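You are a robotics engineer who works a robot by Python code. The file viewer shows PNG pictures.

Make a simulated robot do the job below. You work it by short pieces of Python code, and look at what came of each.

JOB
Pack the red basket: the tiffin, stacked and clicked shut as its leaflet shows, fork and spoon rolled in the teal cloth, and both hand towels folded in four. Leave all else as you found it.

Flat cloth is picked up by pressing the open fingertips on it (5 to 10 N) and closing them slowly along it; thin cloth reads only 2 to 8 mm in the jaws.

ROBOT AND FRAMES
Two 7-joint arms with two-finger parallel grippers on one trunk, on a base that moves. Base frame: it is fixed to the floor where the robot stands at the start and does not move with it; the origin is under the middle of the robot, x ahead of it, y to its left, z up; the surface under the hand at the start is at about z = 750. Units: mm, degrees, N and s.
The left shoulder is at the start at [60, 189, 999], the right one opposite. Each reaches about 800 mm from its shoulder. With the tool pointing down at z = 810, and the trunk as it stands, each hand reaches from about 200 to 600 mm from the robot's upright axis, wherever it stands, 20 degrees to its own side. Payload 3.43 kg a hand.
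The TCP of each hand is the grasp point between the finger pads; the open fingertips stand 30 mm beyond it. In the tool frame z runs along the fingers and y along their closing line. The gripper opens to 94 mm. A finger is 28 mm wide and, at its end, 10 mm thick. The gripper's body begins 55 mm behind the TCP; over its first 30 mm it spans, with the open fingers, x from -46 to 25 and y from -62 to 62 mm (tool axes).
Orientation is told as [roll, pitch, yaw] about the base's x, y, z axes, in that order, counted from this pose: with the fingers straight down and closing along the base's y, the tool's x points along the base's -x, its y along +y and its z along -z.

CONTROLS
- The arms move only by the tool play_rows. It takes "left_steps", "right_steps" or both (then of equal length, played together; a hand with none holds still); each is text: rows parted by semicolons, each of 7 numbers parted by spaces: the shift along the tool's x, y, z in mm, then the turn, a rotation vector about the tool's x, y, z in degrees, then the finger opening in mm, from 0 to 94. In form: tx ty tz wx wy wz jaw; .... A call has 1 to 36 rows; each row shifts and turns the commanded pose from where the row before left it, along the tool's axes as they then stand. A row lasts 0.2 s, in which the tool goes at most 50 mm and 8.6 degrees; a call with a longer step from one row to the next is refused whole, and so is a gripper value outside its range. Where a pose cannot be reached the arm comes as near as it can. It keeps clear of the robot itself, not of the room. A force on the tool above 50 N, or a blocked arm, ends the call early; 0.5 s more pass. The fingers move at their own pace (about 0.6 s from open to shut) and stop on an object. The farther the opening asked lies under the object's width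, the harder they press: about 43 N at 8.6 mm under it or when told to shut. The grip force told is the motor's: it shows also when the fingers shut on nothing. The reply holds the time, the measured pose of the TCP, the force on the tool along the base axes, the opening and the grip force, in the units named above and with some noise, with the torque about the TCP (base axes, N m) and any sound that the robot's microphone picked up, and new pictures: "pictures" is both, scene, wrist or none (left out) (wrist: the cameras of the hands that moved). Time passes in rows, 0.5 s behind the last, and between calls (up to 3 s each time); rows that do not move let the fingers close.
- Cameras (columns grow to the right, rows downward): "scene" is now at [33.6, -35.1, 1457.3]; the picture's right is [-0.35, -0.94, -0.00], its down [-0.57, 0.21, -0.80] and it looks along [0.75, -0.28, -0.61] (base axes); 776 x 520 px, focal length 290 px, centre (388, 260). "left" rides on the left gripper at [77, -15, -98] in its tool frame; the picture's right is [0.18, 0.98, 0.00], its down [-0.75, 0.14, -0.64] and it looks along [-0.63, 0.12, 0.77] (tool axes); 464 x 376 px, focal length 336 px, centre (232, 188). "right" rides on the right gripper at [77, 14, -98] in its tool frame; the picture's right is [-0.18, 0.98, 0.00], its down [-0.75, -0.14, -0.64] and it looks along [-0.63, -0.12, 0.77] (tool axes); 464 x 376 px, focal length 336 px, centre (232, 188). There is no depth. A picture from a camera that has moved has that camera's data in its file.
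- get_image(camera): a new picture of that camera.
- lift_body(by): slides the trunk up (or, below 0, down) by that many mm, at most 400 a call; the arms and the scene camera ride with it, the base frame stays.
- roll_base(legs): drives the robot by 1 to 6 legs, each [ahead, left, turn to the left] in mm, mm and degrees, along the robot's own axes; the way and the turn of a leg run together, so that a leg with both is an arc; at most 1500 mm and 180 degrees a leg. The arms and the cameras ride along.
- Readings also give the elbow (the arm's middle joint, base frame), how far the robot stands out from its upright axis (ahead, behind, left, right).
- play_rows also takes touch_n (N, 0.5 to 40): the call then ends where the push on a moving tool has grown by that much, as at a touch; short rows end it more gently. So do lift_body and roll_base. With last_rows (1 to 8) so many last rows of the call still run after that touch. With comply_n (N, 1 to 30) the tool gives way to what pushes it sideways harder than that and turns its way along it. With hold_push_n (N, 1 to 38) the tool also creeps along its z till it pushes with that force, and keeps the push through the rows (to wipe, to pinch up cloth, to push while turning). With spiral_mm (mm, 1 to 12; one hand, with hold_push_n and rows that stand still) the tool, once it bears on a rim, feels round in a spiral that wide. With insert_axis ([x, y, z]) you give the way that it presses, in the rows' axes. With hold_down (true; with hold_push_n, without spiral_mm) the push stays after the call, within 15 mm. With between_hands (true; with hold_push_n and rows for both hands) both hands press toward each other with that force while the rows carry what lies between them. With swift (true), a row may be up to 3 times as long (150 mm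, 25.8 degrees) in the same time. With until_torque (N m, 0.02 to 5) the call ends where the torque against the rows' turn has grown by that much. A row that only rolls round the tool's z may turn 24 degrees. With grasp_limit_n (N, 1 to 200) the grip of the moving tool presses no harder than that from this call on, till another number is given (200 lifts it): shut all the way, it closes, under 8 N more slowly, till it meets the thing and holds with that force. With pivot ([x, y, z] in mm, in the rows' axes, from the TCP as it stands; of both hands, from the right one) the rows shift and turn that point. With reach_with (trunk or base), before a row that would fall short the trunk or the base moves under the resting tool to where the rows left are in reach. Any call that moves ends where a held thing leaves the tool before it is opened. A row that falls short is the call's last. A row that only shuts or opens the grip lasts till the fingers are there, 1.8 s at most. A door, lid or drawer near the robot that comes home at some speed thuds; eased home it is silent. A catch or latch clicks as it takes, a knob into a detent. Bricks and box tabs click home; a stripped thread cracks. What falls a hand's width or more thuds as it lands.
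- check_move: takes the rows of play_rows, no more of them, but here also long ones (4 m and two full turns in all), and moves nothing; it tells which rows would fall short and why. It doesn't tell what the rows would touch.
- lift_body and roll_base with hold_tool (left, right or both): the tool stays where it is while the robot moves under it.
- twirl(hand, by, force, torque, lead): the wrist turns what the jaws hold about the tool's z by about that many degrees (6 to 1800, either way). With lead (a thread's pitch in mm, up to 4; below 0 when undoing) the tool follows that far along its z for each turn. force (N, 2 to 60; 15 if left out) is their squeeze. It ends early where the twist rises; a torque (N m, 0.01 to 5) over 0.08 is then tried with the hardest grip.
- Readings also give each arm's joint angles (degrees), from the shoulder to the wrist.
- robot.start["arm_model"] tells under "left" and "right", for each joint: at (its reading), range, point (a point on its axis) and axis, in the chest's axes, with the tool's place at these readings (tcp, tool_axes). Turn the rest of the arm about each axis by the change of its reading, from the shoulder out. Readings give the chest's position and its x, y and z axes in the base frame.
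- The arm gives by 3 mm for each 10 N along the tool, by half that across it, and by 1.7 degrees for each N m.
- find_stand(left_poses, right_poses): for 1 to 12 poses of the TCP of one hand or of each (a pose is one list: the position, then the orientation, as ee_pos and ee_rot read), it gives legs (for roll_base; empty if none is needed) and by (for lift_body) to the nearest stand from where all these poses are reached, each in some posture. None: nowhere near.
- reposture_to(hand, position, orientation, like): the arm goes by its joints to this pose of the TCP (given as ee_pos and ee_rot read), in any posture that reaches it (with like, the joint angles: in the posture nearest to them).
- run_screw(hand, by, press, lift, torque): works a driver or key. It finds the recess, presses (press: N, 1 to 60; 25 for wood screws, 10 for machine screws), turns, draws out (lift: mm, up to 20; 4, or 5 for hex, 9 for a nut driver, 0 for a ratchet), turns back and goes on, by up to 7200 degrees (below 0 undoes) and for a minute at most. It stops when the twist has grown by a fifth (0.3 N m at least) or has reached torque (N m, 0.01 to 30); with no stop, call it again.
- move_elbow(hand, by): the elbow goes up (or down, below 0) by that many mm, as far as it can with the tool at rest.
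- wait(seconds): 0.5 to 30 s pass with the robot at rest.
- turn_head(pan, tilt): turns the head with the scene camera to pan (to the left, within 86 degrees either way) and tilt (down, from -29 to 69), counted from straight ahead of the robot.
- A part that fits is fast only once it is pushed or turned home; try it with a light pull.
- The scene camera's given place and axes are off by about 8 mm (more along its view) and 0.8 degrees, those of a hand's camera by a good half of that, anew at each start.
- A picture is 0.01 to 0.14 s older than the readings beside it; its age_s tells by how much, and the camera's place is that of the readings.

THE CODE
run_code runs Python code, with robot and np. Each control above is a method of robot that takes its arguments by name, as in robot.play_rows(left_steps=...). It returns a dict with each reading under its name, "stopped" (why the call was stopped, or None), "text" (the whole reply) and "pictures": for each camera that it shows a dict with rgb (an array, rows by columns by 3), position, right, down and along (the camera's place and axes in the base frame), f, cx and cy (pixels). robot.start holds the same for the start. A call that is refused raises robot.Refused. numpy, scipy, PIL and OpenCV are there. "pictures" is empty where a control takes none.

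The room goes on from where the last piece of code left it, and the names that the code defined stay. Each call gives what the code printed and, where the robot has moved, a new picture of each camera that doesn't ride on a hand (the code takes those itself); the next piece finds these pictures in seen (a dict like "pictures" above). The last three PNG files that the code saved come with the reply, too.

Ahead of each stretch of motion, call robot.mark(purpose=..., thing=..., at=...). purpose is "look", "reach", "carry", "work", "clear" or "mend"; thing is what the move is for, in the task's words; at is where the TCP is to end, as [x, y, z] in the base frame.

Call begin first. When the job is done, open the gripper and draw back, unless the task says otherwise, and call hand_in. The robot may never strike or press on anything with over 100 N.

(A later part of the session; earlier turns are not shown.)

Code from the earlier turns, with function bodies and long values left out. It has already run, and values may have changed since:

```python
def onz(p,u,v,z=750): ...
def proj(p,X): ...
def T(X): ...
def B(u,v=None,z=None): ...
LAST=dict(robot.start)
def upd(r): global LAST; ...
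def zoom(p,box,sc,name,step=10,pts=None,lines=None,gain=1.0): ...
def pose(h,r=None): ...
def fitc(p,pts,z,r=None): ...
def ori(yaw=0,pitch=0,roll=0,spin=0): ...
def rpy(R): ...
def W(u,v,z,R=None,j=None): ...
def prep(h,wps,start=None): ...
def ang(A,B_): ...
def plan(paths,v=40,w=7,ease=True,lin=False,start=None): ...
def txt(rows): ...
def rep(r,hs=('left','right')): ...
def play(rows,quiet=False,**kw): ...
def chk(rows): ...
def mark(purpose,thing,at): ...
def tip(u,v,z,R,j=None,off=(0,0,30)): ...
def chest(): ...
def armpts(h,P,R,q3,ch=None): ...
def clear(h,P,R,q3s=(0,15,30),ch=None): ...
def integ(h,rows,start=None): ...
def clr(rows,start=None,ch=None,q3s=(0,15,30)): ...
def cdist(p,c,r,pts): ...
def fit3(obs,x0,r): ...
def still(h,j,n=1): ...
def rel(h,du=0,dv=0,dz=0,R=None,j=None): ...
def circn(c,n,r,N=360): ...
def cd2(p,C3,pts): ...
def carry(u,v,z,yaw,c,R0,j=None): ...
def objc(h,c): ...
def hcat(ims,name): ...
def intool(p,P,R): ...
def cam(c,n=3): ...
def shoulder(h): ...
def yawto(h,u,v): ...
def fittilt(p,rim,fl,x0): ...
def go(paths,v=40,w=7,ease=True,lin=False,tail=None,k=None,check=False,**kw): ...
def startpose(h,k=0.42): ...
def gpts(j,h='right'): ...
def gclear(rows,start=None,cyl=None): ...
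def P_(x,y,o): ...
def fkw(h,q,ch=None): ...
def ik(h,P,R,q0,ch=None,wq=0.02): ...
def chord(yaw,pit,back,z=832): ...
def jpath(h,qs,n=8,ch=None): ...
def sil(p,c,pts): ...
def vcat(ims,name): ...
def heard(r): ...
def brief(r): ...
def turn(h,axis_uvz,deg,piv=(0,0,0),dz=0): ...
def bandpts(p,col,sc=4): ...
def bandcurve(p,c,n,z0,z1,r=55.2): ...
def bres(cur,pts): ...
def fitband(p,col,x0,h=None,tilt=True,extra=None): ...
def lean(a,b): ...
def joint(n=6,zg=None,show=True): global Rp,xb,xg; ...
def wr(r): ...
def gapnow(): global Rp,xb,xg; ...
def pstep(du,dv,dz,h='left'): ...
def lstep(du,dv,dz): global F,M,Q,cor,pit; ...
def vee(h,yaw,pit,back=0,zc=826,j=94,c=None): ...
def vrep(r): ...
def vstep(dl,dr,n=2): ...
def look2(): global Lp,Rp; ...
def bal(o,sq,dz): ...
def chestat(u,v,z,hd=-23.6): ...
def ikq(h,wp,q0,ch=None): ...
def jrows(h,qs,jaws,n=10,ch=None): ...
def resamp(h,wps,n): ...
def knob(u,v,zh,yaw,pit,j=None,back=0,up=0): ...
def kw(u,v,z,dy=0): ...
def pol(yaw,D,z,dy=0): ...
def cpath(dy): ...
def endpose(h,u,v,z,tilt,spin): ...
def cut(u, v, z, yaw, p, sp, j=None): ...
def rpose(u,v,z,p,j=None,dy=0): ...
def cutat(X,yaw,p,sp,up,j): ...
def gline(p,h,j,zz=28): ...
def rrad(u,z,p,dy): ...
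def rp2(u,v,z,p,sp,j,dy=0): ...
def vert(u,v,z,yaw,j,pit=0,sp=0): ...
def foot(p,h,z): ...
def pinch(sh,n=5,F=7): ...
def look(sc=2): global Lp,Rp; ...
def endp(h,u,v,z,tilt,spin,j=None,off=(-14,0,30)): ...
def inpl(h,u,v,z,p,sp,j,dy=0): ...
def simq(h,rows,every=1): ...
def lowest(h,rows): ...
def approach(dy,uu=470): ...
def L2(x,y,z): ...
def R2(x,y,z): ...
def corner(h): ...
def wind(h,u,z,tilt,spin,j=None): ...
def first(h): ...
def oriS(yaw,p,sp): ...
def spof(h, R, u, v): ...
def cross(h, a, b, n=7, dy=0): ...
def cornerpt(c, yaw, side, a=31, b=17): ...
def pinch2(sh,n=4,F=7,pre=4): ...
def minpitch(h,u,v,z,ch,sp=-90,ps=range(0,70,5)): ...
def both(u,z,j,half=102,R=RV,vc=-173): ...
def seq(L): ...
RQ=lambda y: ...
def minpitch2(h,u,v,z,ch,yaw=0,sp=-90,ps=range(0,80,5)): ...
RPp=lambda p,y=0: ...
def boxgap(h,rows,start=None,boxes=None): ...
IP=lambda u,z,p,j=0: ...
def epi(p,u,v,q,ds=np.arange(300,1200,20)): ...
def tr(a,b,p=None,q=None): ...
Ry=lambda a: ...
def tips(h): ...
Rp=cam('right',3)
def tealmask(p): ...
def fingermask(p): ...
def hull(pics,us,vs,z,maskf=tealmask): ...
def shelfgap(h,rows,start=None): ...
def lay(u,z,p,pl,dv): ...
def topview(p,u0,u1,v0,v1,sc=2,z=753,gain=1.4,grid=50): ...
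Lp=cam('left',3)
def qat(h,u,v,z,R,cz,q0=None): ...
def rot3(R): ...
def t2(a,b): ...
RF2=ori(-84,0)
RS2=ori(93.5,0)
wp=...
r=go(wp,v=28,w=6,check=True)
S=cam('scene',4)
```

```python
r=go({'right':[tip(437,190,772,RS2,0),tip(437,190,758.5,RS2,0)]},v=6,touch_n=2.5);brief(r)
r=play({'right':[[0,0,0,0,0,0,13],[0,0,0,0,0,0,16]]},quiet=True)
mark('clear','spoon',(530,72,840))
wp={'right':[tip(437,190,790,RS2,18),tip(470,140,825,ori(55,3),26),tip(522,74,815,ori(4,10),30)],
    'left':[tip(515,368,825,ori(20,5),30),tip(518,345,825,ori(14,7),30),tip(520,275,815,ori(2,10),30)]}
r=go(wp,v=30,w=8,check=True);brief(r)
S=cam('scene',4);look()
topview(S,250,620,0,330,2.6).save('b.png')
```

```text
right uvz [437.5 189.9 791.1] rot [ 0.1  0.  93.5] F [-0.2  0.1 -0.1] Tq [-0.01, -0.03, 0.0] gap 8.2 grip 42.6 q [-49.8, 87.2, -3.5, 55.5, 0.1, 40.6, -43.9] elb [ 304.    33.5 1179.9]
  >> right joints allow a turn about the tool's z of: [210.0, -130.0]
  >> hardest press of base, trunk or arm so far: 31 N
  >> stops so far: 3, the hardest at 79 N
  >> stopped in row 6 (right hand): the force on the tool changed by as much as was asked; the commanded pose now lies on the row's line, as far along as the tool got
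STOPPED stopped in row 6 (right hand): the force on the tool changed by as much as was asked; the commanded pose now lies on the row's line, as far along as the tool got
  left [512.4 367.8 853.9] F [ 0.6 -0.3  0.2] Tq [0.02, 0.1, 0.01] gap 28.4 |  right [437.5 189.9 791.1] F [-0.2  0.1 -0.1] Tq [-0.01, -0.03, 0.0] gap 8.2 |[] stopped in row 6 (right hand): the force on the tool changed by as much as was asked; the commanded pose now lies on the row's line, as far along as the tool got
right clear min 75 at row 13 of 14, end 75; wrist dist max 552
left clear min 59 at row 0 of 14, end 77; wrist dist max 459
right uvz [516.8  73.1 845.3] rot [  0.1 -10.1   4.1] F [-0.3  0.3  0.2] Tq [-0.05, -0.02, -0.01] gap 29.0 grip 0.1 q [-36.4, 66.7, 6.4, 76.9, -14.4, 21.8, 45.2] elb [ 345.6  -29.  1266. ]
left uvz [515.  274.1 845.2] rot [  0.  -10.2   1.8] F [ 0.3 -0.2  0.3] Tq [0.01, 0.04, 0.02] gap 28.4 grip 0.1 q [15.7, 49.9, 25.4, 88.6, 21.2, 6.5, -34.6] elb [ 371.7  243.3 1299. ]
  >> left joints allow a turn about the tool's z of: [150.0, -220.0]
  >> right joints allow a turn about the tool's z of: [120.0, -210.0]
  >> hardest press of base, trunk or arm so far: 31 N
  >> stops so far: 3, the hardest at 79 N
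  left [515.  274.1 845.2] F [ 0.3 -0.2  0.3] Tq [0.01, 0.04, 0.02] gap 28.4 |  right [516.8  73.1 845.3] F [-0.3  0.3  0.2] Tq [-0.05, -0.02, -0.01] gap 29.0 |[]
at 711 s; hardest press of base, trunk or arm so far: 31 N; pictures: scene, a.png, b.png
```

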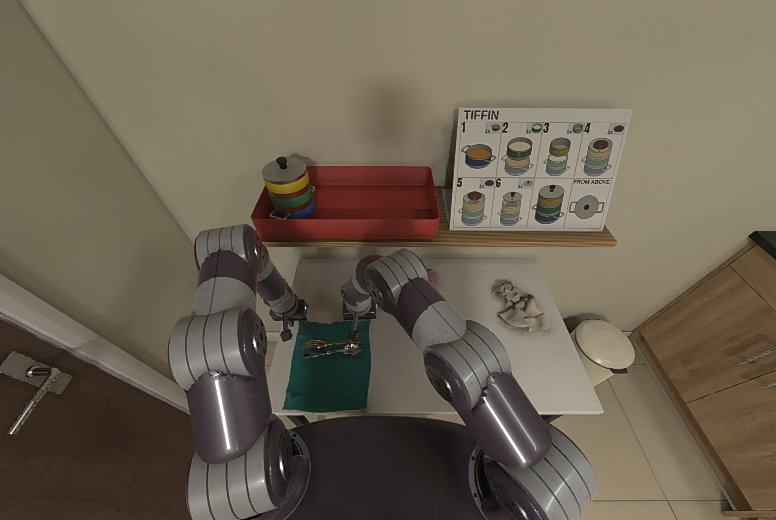

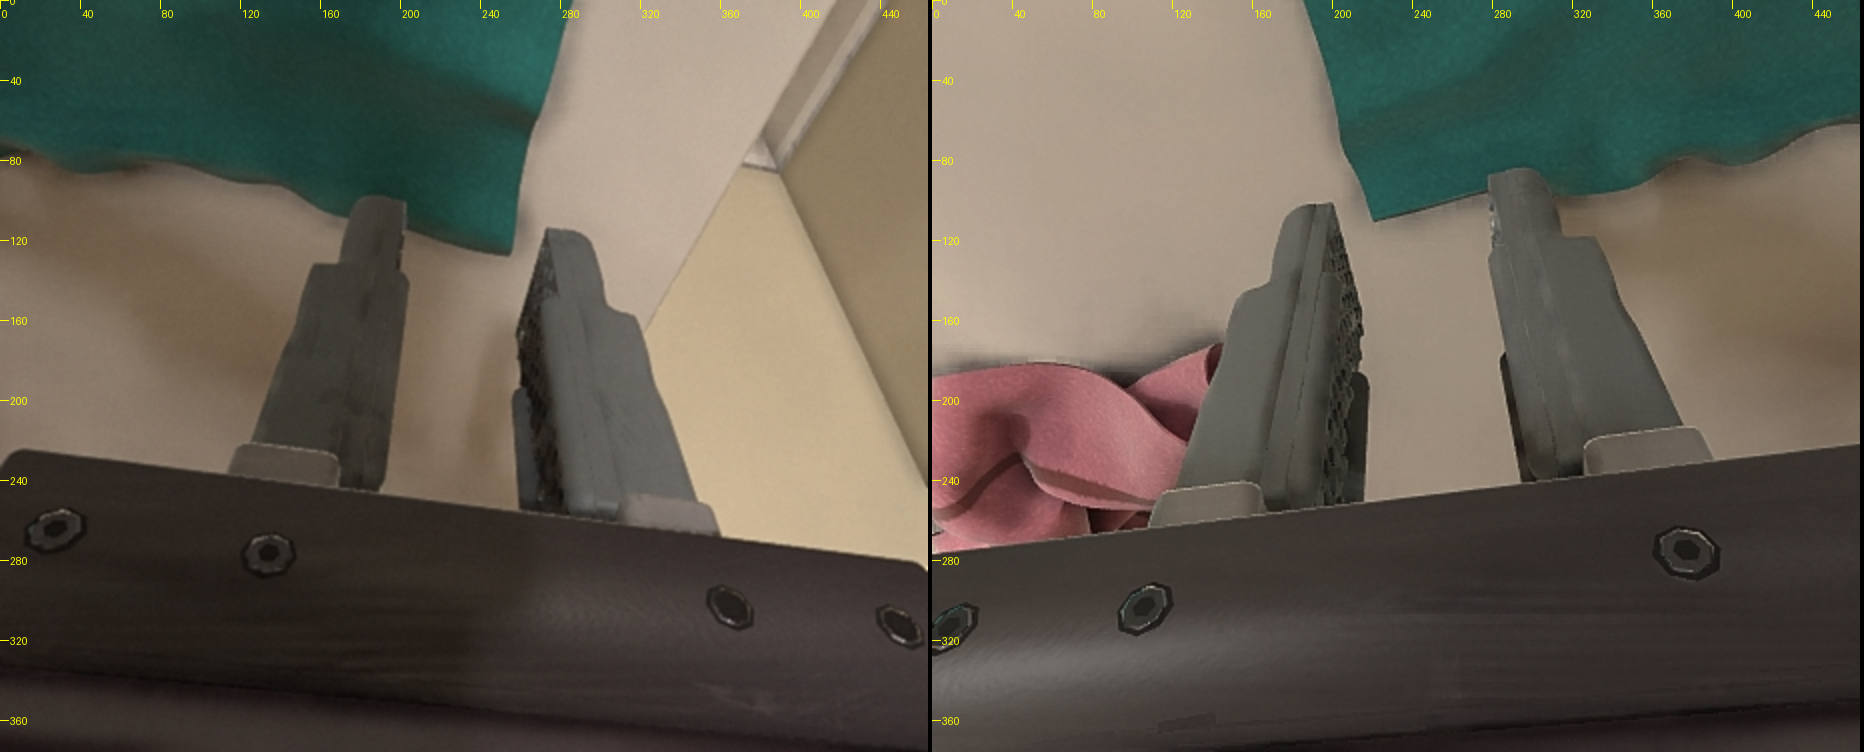

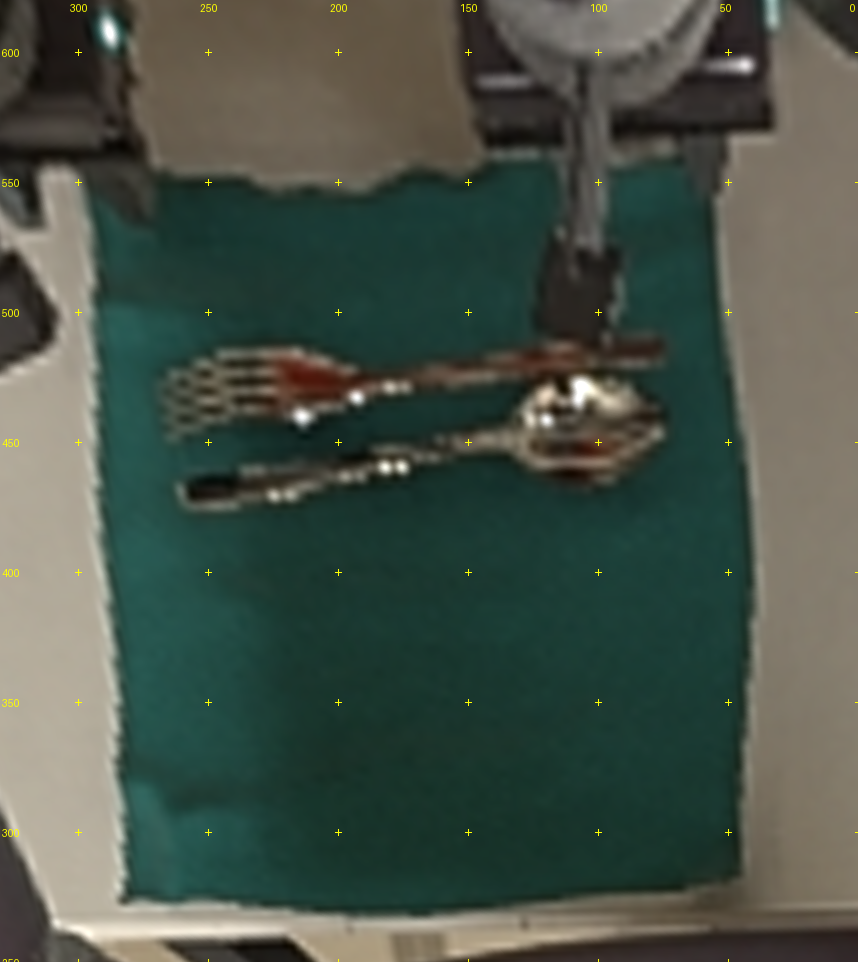

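```python
for px in [(255,127),(205,117),(172,108),(145,94),(266,62)]: print('L',px,T(onz(Lp,*px,759)))
for px in [(221,110),(277,94),(315,97),(345,94),(203,65)]: print('R',px,T(onz(Rp,*px,756)))
print(T(onz(S,*proj(S,B(556,298,753)),753)))
```

```text
L (255, 127) [558.7 295.6 759. ]
L (205, 117) [558.6 262.9 759. ]
L (172, 108) [556.7 242.  759. ]
L (145, 94) [550.4 225.4 759. ]
L (266, 62) [513.8 289.4 759. ]
R (221, 110) [558.5  59.8 756. ]
R (277, 94) [551.4  94.1 756. ]
R (315, 97) [556.5 116.8 756. ]
R (345, 94) [556.7 134.5 756. ]
R (203, 65) [527.6  54.1 756. ]
[556. 298. 753.]
at 711 s; hardest press of base, trunk or arm so far: 31 N; pictures: none, as the robot has not moved
```

```python
mark('reach','teal cloth, far corners',(547,81,785))
def Lp_(u,v,z,p,yaw,j): return inpl('left',u,v,z,p,yawto('left',u,v)-yaw,j)
wp={'left':[Lp_(545,272,785,5,2,24),Lp_(551,272,761,3,2,24)],'right':[tip(542,80,782,ori(3,5),24),tip(547,81,757.5,ori(3,3),24)]}
r=go(wp,v=16,w=4,check=True,quiet=True)
r=pinch2({'left':(0,-1),'right':(0,1)},n=2,pre=3,F=7);brief(r)
print(tips('left'),tips('right'))
look()
```

```text
left clear min 40 at row 4 of 6, end 40; wrist dist max 490
right clear min 53 at row 3 of 6, end 57; wrist dist max 559
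  left [550.3 262.1 786.7] F [0.4 1.7 7.6] Tq [-0.02, 0.14, -0.02] gap 1.3 |  right [545.6  90.8 783.7] F [-0.6 -1.7  7.2] Tq [-0.07, 0.07, -0.01] gap 1.0 |[] 
[551.8 262.5 756.7] [547.1  90.7 753.7]
at 714 s; hardest press of base, trunk or arm so far: 31 N; pictures: scene, a.png
```

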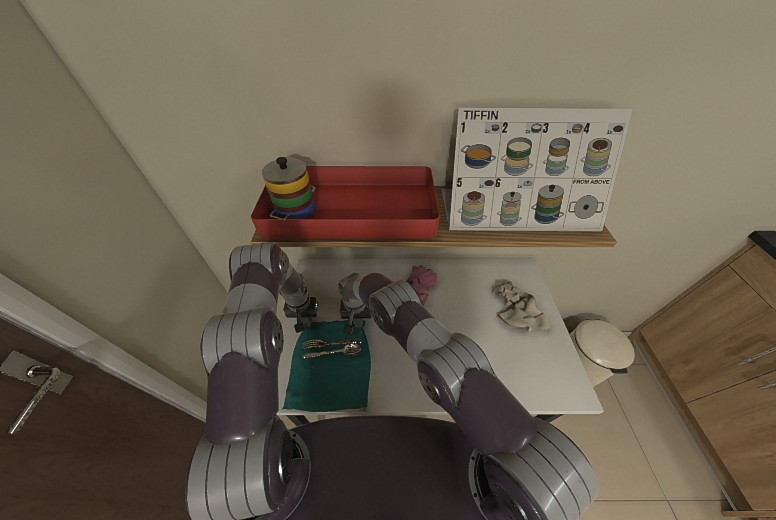

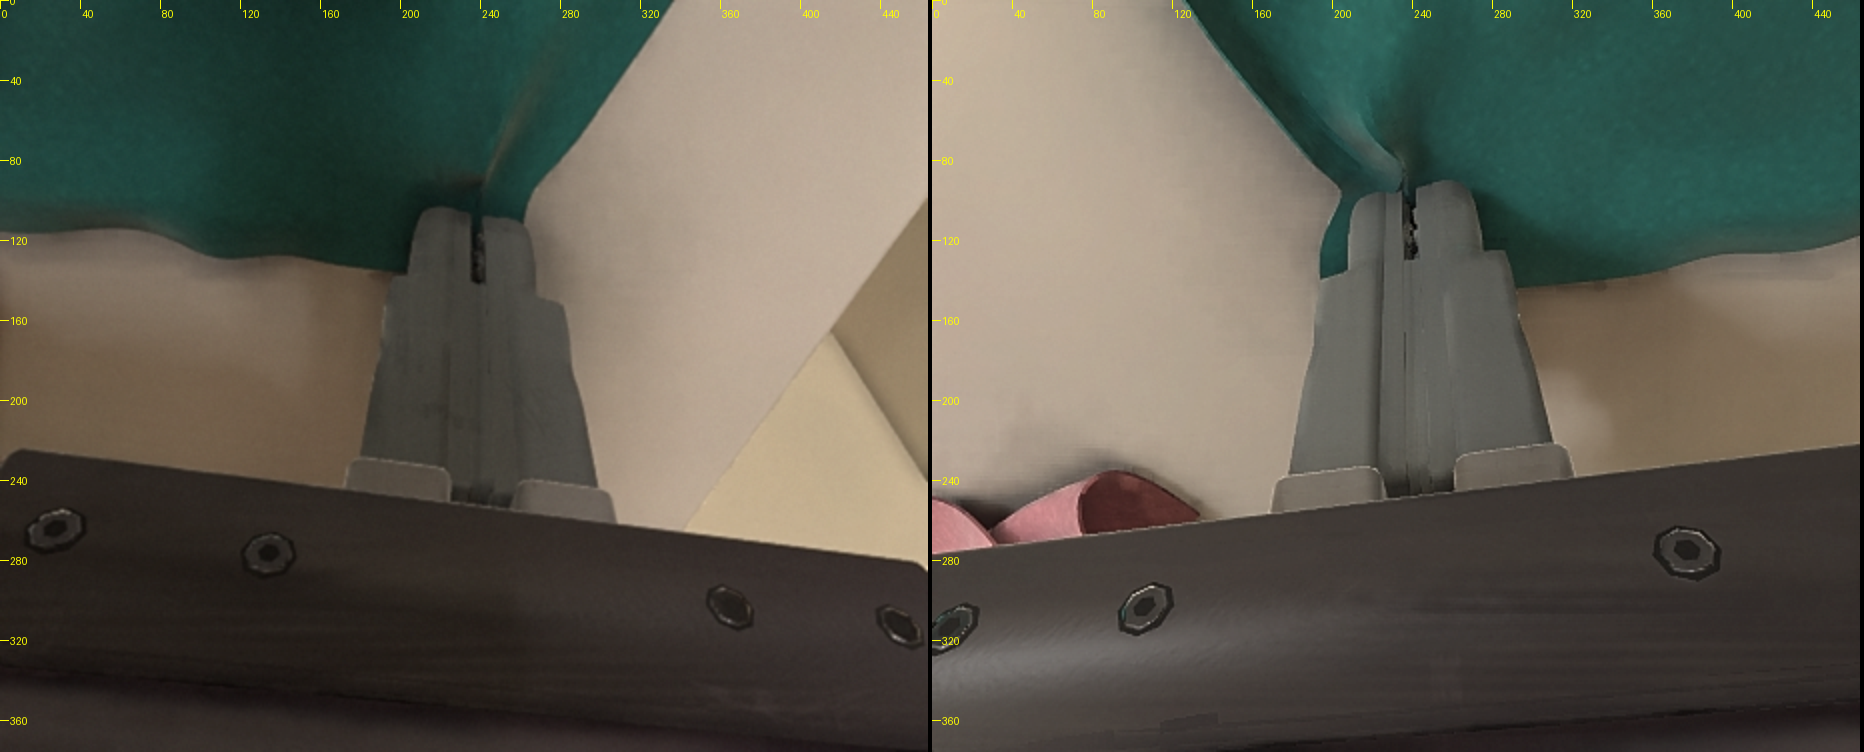

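```python
OFFC=(12,0,30)
def Lc(u,v,z,p,yaw=3,j=0,off=OFFC):
    y=yawto('left',u,v);return tip(u,v,z,oriS(y,p,y-yaw),j,off)
def Rc(u,v,z,p,yaw=3,j=0,off=OFFC): return tip(u,v,z,ori(yaw,p),j,off)
arc=[(537,768,6),(527,786,12),(508,800,20),(486,804,28),(464,797,36),(448,782,42)]
wp={'left':[Lc(u,261-0.04*(539-u)-min(1,i/3)*1,z+2,p) for i,(u,z,p) in enumerate(arc)],'right':[Rc(u-2,91-0.04*(539-u)+min(1,i/3)*2,z-1,p) for i,(u,z,p) in enumerate(arc)]}
st={h:startpose(h) for h in wp}
rows=plan(wp,v=14,w=5,start=st);chk(rows);clr(rows,start=st)
for h in rows: simq(h,rows[h],2);lowest(h,rows[h])
def elbows(h,rows):
    q=LAST[h+'_joint angles'];o=[]
    for P,R in integ(h,rows):
        q,e=ik(h,P,R,q);pts=T(np.array(fkw(h,q)[0]));o.append(np.round(np.r_[pts[3],pts[5]]).astype(int).tolist())
    print(h,'elbow,wrist',o[::3],o[-1])
elbows('right',rows['right'])
```

```text
12 rows: every row is in reach
left clear min 43 at row 0 of 12, end 143; wrist dist max 486
right clear min 61 at row 0 of 12, end 248; wrist dist max 562
left [[-1, 18, -9], [-1, 7, -8], [1, -10, -10], [1, -27, -10], [0, -46, -10], [0, -62, -11]] [14, 56, 38, 109, 0, -66, -11]
left lowest [762, 774, 785, 794, 801, 805, 807, 807, 803, 798, 789, 784]
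right [[-4, 39, 35], [-12, 27, 44], [-38, 17, 72], [-68, 18, 105], [-86, 24, 127], [-96, 31, 140]] [-56, 38, 85, 33, -98, 32, 143]
right lowest [759, 771, 782, 791, 798, 802, 804, 805, 801, 796, 788, 783]
right elbow,wrist [[360, -27, 1173, 530, 91, 995], [344, -16, 1237, 477, 89, 1023], [290, -20, 1249, 400, 86, 1023], [235, -34, 1220, 326, 83, 992]] [218, -35, 1200, 298, 82, 967]
at 714 s; hardest press of base, trunk or arm so far: 31 N; pictures: scene
```

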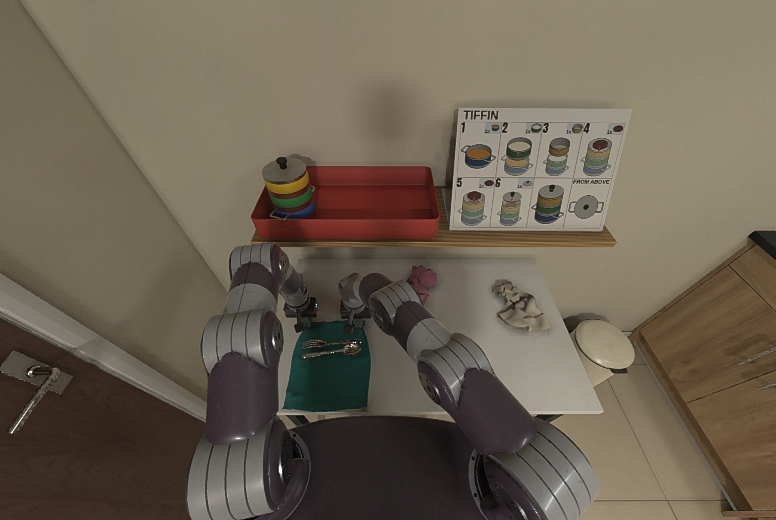

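```python
def Hc(h,u,v,z,p,yaw=3,j=0,off=OFFC,dy=0):
    y=yawto(h,u,v)+dy;return tip(u,v,z,oriS(y,p,y-yaw),j,off)
wp={'left':[Lc(u,261-0.04*(539-u)-min(1,i/3)*1,z+2,p) for i,(u,z,p) in enumerate(arc)],'right':[Hc('right',u-2,91-0.04*(539-u)+min(1,i/3)*2,z-1,p) for i,(u,z,p) in enumerate(arc)]}
rows=plan(wp,v=14,w=5,start=st);c=chk(rows);clr(rows,start=st)
simq('right',rows['right'],2);lowest('right',rows['right']);elbows('right',rows['right'])
```

```text
12 rows: every row is in reach
left clear min 43 at row 0 of 12, end 143; wrist dist max 486
right clear min 58 at row 1 of 12, end 186; wrist dist max 561
right [[-2, 38, 33], [1, 23, 31], [3, 7, 29], [-3, -12, 36], [-1, -29, 36], [-1, -45, 37]] [-39, 63, 23, 100, -1, -48, 37]
right lowest [759, 771, 782, 790, 797, 801, 803, 802, 798, 793, 785, 780]
right elbow,wrist [[362, -29, 1174, 532, 86, 995], [355, -32, 1243, 488, 59, 1023], [341, -29, 1276, 421, 29, 1022], [333, -22, 1261, 360, -1, 990]] [332, -17, 1238, 336, -14, 965]
at 714 s; hardest press of base, trunk or arm so far: 31 N; pictures: scene
```

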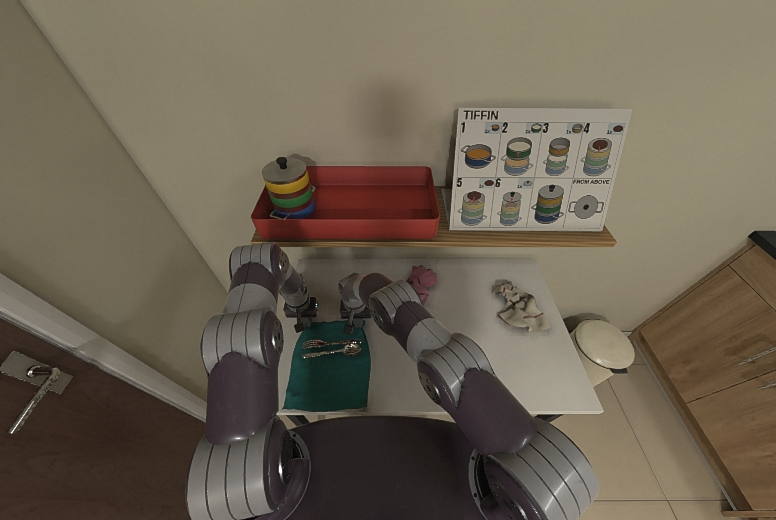

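```python
mark('work','teal cloth, first turn over fork and spoon',(430,80,805))
r=play(rows);brief(r)
S=cam('scene',4);look()
topview(S,250,620,0,330,2.6,z=765).save('b.png')
```

```text
left uvz [436.2 250.9 814.6] rot [ 10.  -40.9  -0.9] F [ 0.3 -1.9  0.3] Tq [0.16, 0.07, 0.18] gap 1.0 grip 43.7 q [13.8, 52.8, 44.3, 105.2, 0.4, -64.3, -11.1] elb [ 370.   232.6 1232. ]
right uvz [440.7  76.  809.8] rot [ 29.  -32.   -5.4] F [-0.2  0.4  0.2] Tq [-0.07, -0.01, -0.05] gap 1.0 grip 43.1 q [-39.6, 58.9, 31.8, 93.7, -1.4, -46.6, 37.7] elb [ 324.8  -24.1 1235. ]
  >> left joints allow a turn about the tool's z of: [160.0, -180.0]
  >> right joints allow a turn about the tool's z of: [130.0, -210.0]
  >> hardest press of base, trunk or arm so far: 31 N
  >> stops so far: 3, the hardest at 79 N
  left [436.2 250.9 814.6] F [ 0.3 -1.9  0.3] Tq [0.16, 0.07, 0.18] gap 1.0 |  right [440.7  76.  809.8] F [-0.2  0.4  0.2] Tq [-0.07, -0.01, -0.05] gap 1.0 |[]
at 719 s; hardest press of base, trunk or arm so far: 31 N; pictures: scene, a.png, b.png
```

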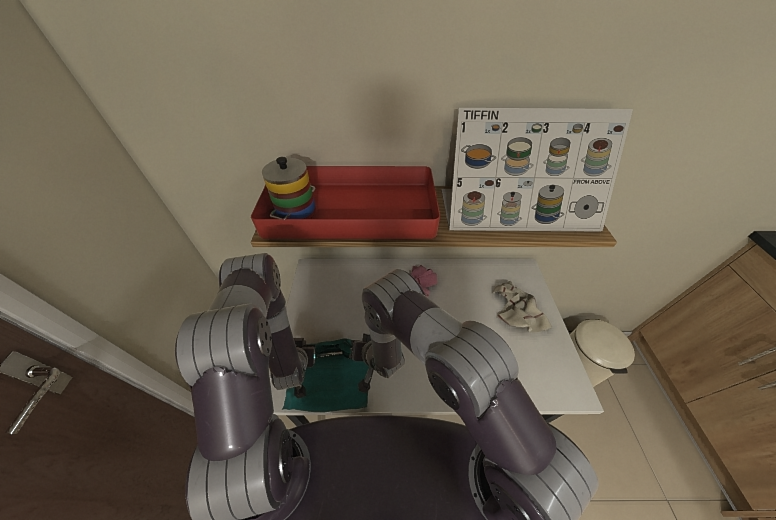

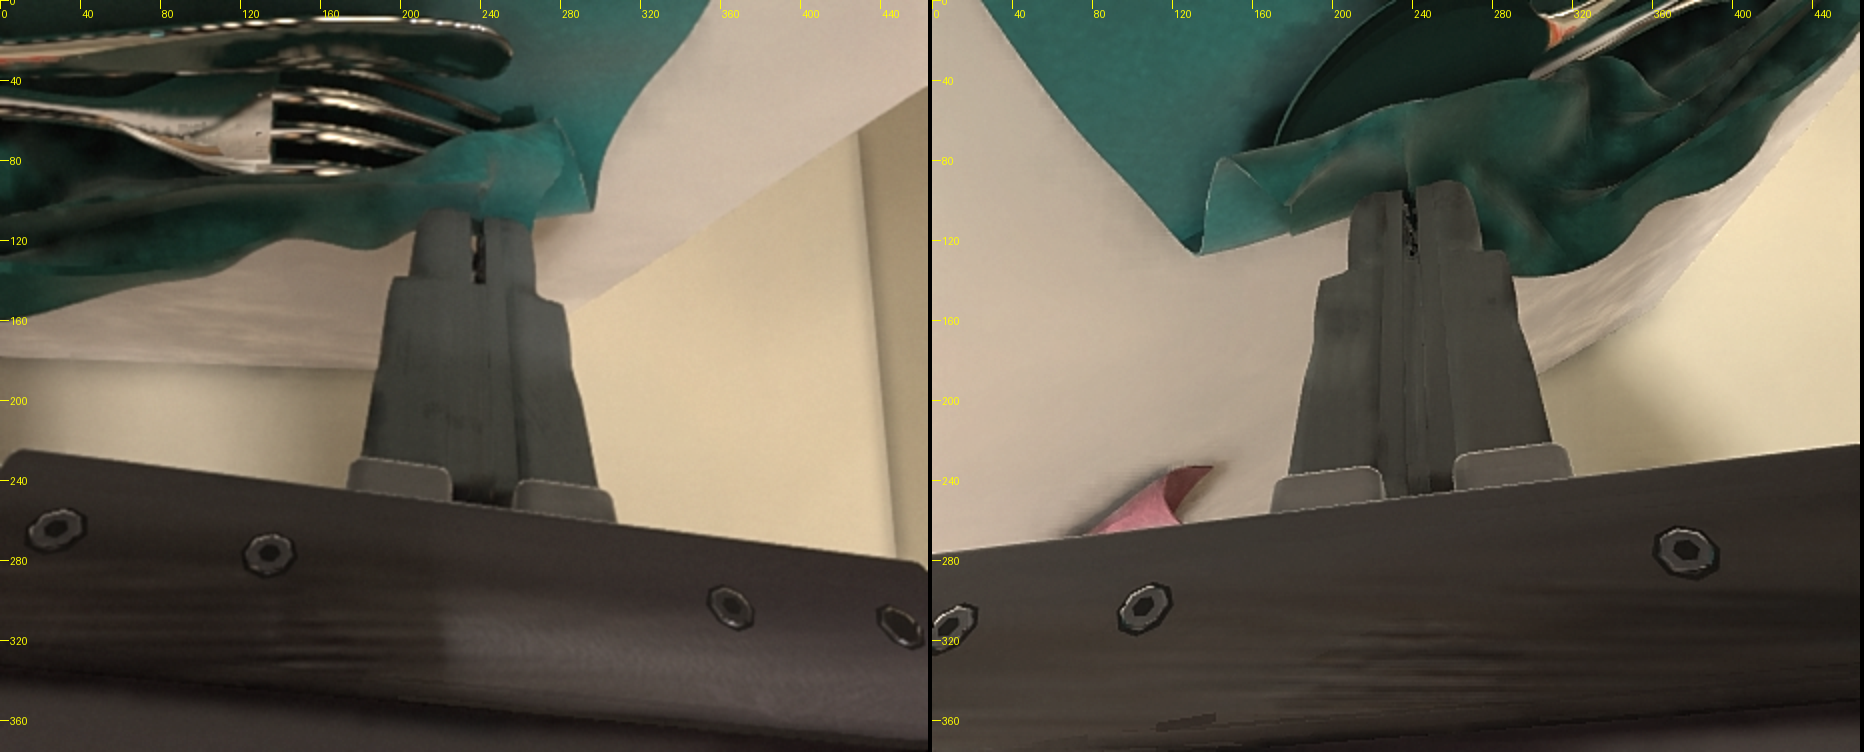

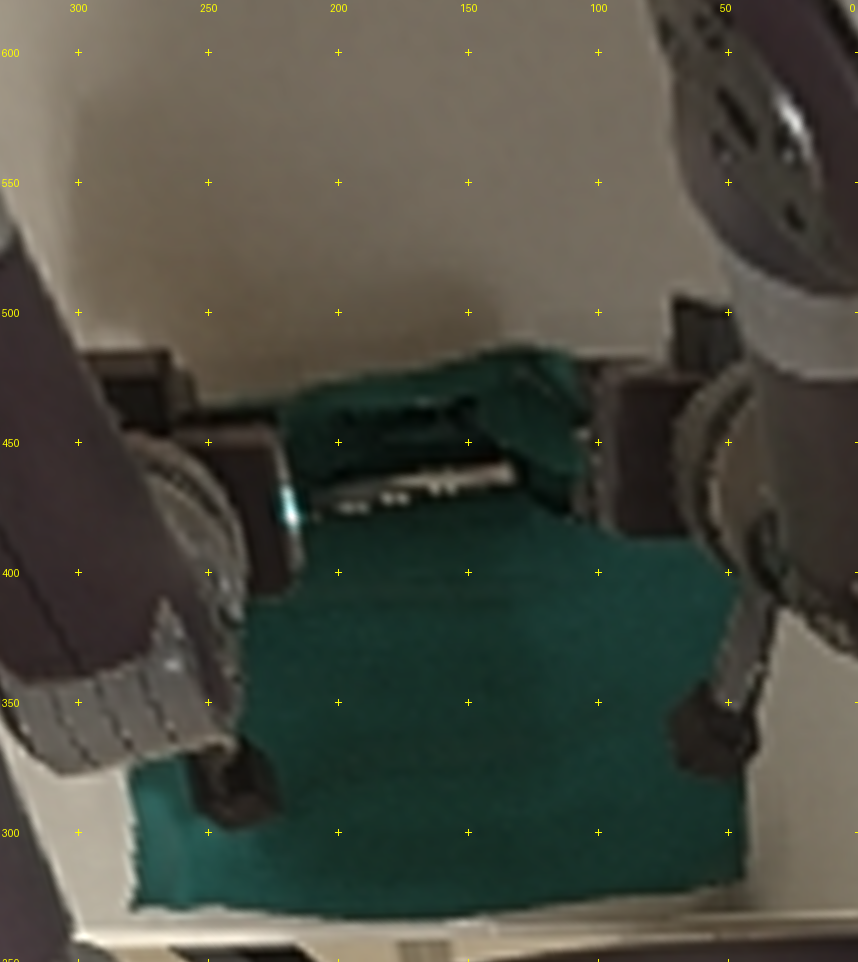

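```python
print(tips('left'),tips('right'))
for nm,px,z in [('spoon end',(255,24),760),('spoon handle near side',(180,8),759),('spoon handle near',(2,27),764),('fork neck',(20,53),762),('tine near',(250,59),760),('fold left end',(297,104),758),('left edge',(355,2),757)]: print('L',nm,T(onz(Lp,*px,z)))
for nm,px,z in [('bowl rim',(172,70),755),('bowl rim',(200,25),755),('bowl rim',(228,2),755),('fold right end',(133,127),755),('right edge',(26,2),754)]: print('R',nm,T(onz(Rp,*px,z)))
hcat([zoom(Lp,(0,0,330,170),2.8,None,step=20,gain=1.9),zoom(Rp,(120,0,450,170),2.8,None,step=20,gain=1.9)],'a.png')
```

```text
[455.6 255.8 792.3] [455.9  89.2 787.5]
L spoon end [424.3 256.8 760. ]
L spoon handle near side [423.2 229.5 759. ]
L spoon handle near [440.5 169.3 764. ]
L fork neck [461.9 167.6 762. ]
L tine near [448.4 262.  760. ]
L fold left end [495.9 305.8 758. ]
L left edge [409.1 288.  757. ]
R bowl rim [448.5  74.2 755. ]
R bowl rim [432.   88.6 755. ]
R bowl rim [427.2 100.6 755. ]
R fold right end [473.8  49.5 755. ]
R right edge [401.7  39.9 754. ]
at 719 s; hardest press of base, trunk or arm so far: 31 N; pictures: a.png
```

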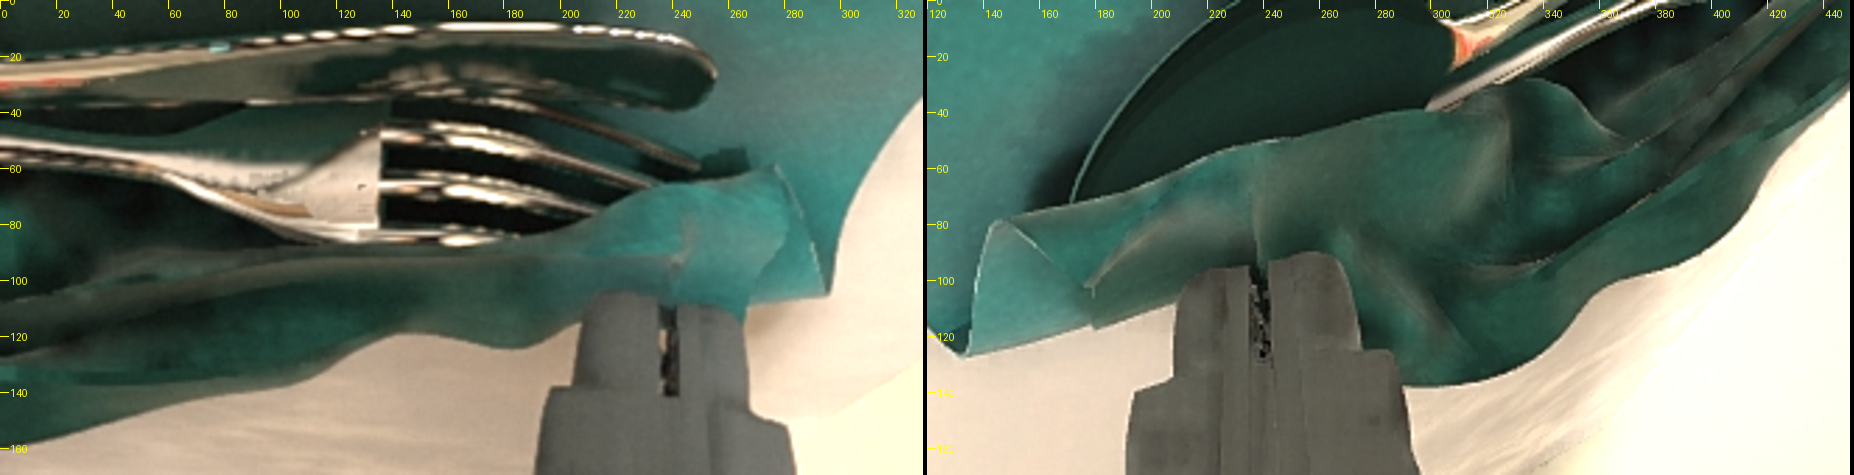

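```python
mark('clear','teal cloth',(410,70,850))
def cp(h):
    P,R=pose(h);return T(P+R@np.array(OFFC,float))
a,b=cp('left'),cp('right');print(a,b)
wp={'left':[Lc(a[0]-5,a[1],a[2]+4,42,j=0),Lc(a[0]-9,a[1],a[2]+6,42,j=20),Lc(a[0]-24,a[1],a[2]+20,36,j=24),Lc(a[0]-40,a[1],a[2]+55,20,j=24)],
    'right':[Hc('right',b[0]-5,b[1],b[2]+4,42,j=0),Hc('right',b[0]-9,b[1],b[2]+6,42,j=20),Hc('right',b[0]-24,b[1],b[2]+20,36,j=24),Hc('right',b[0]-40,b[1]-5,b[2]+55,20,j=24)]}
r=go(wp,v=[6,3,12,20],w=5,check=True);brief(r)
S=cam('scene',4);look()
topview(S,250,620,0,330,2.6,z=765).save('b.png')
```

```text
[446.6 256.  784.4] [445.8  90.1 781.2]
left clear min 143 at row 0 of 9, end 177; wrist dist max 302
right clear min 188 at row 0 of 9, end 190; wrist dist max 381
left uvz [408.7 253.3 871.6] rot [  4.5 -19.4   2.3] F [ 0.4 -0.8 -0.2] Tq [0.08, 0.05, 0.05] gap 24.4 grip 0.0 q [15.6, 37.1, 32.9, 118.7, 0.3, -28.7, -12.6] elb [ 345.9  235.1 1338.2]
right uvz [409.1  77.5 866.9] rot [ 13.5 -15.2   0.9] F [-0.3  0.3  0. ] Tq [-0.04, -0.03, -0.03] gap 24.8 grip 0.0 q [-42.8, 46.2, 23.5, 101.3, -1.1, -11.3, 41.1] elb [ 299.6  -23.9 1321.9]
  >> left joints allow a turn about the tool's z of: [160.0, -180.0]
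  >> right joints allow a turn about the tool's z of: [130.0, -210.0]
  >> hardest press of base, trunk or arm so far: 31 N
  >> stops so far: 3, the hardest at 79 N
  left [408.7 253.3 871.6] F [ 0.4 -0.8 -0.2] Tq [0.08, 0.05, 0.05] gap 24.4 |  right [409.1  77.5 866.9] F [-0.3  0.3  0. ] Tq [-0.04, -0.03, -0.03] gap 24.8 |[]
at 721 s; hardest press of base, trunk or arm so far: 31 N; pictures: scene, a.png, b.png
```

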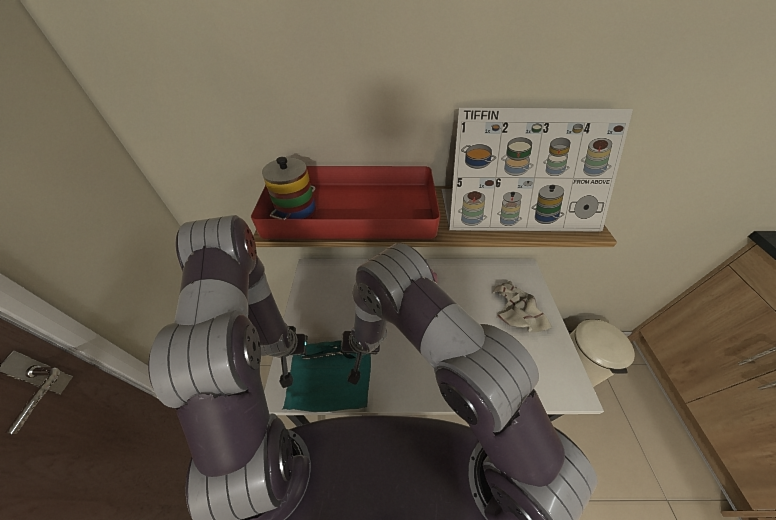

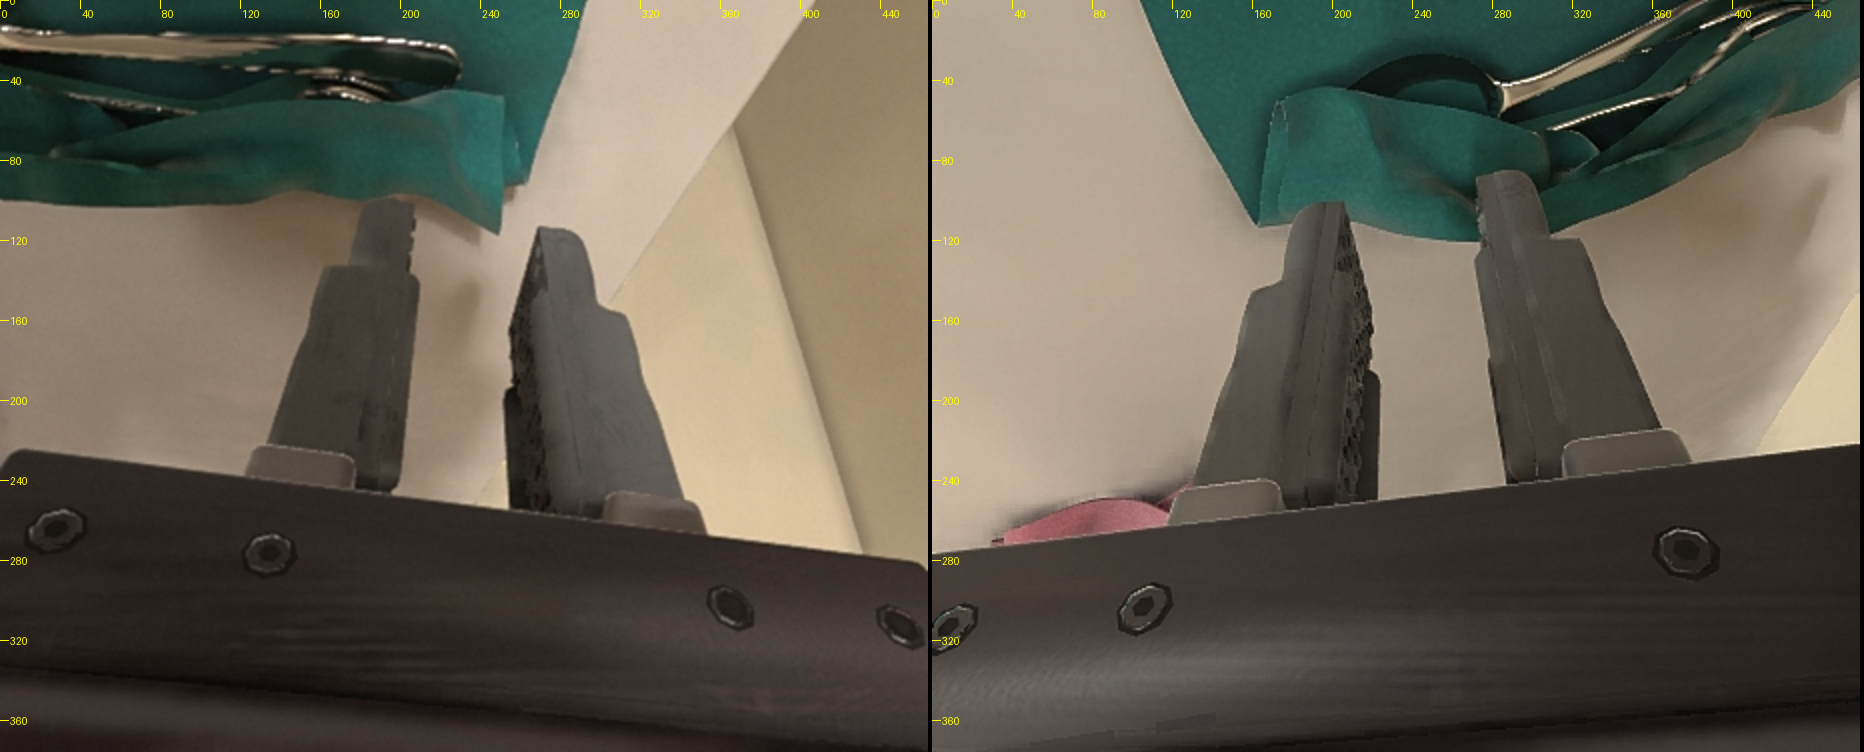

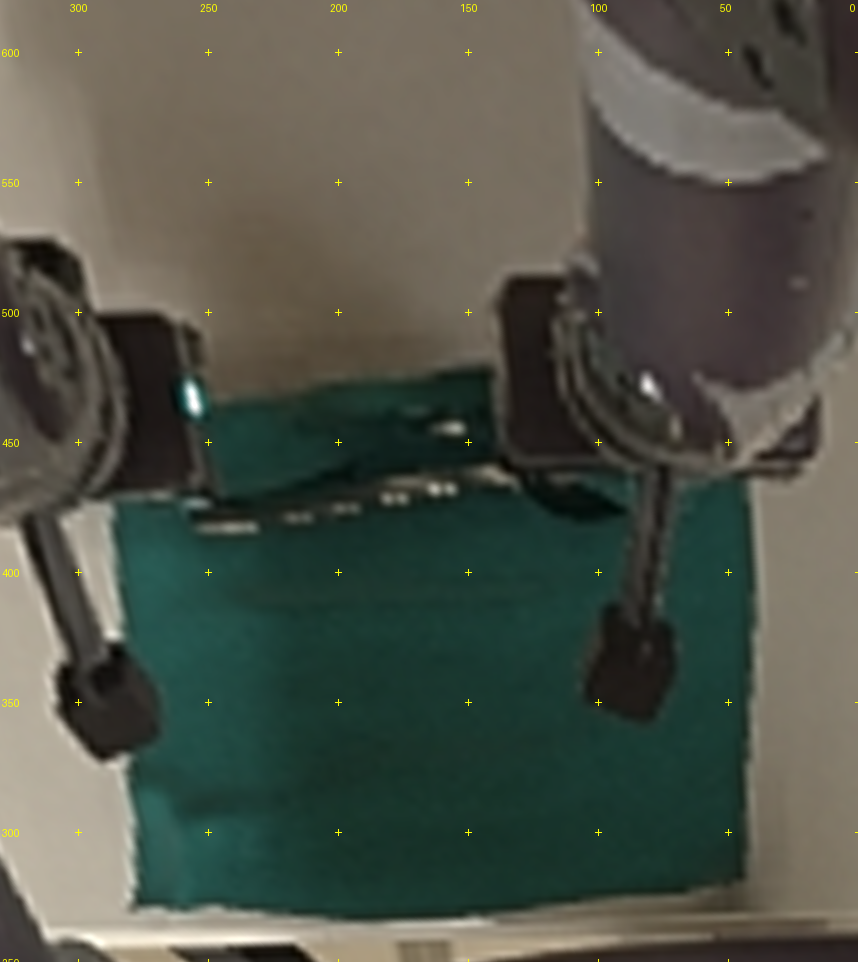

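```python
L1,R1=Lp,Rp
mark('mend','teal cloth, turn the flap edge over',(512,100,830))
wp={'left':[Lc(450,250,838,10,j=45),Lc(500,243,812,0,j=66)],'right':[Hc('right',452,92,835,10,j=45),Hc('right',500,98,808,0,j=66)]}
r=go(wp,v=24,w=5,check=True);brief(r)
S=cam('scene',4);look()
topview(S,350,560,20,320,3.5,z=765).save('b.png')
```

```text
left clear min 46 at row 5 of 6, end 46; wrist dist max 443
right clear min 48 at row 5 of 6, end 48; wrist dist max 536
left uvz [511.3 244.1 842.7] rot [-0.3 -0.2  2.9] F [ 0.5 -0.2  0. ] Tq [0.01, 0.07, 0.0] gap 65.3 grip 0.0 q [10.8, 55.6, 15.3, 89.1, 0.7, 19.8, -8.4] elb [ 385.9  220.8 1291.1]
right uvz [512.1  99.  838.3] rot [-0.2  0.1  3.2] F [-0.   0.1  0.3] Tq [-0.02, 0.0, 0.0] gap 65.7 grip 0.0 q [-37.0, 73.8, 3.1, 62.8, -0.2, 40.3, 33.8] elb [ 349.   -22.1 1228.9]
  >> left joints allow a turn about the tool's z of: [160.0, -180.0]
  >> right joints allow a turn about the tool's z of: [140.0, -200.0]
  >> hardest press of base, trunk or arm so far: 31 N
  >> stops so far: 3, the hardest at 79 N
  left [511.3 244.1 842.7] F [ 0.5 -0.2  0. ] Tq [0.01, 0.07, 0.0] gap 65.3 |  right [512.1  99.  838.3] F [-0.   0.1  0.3] Tq [-0.02, 0.0, 0.0] gap 65.7 |[]
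at 723 s; hardest press of base, trunk or arm so far: 31 N; pictures: scene, a.png, b.png
```

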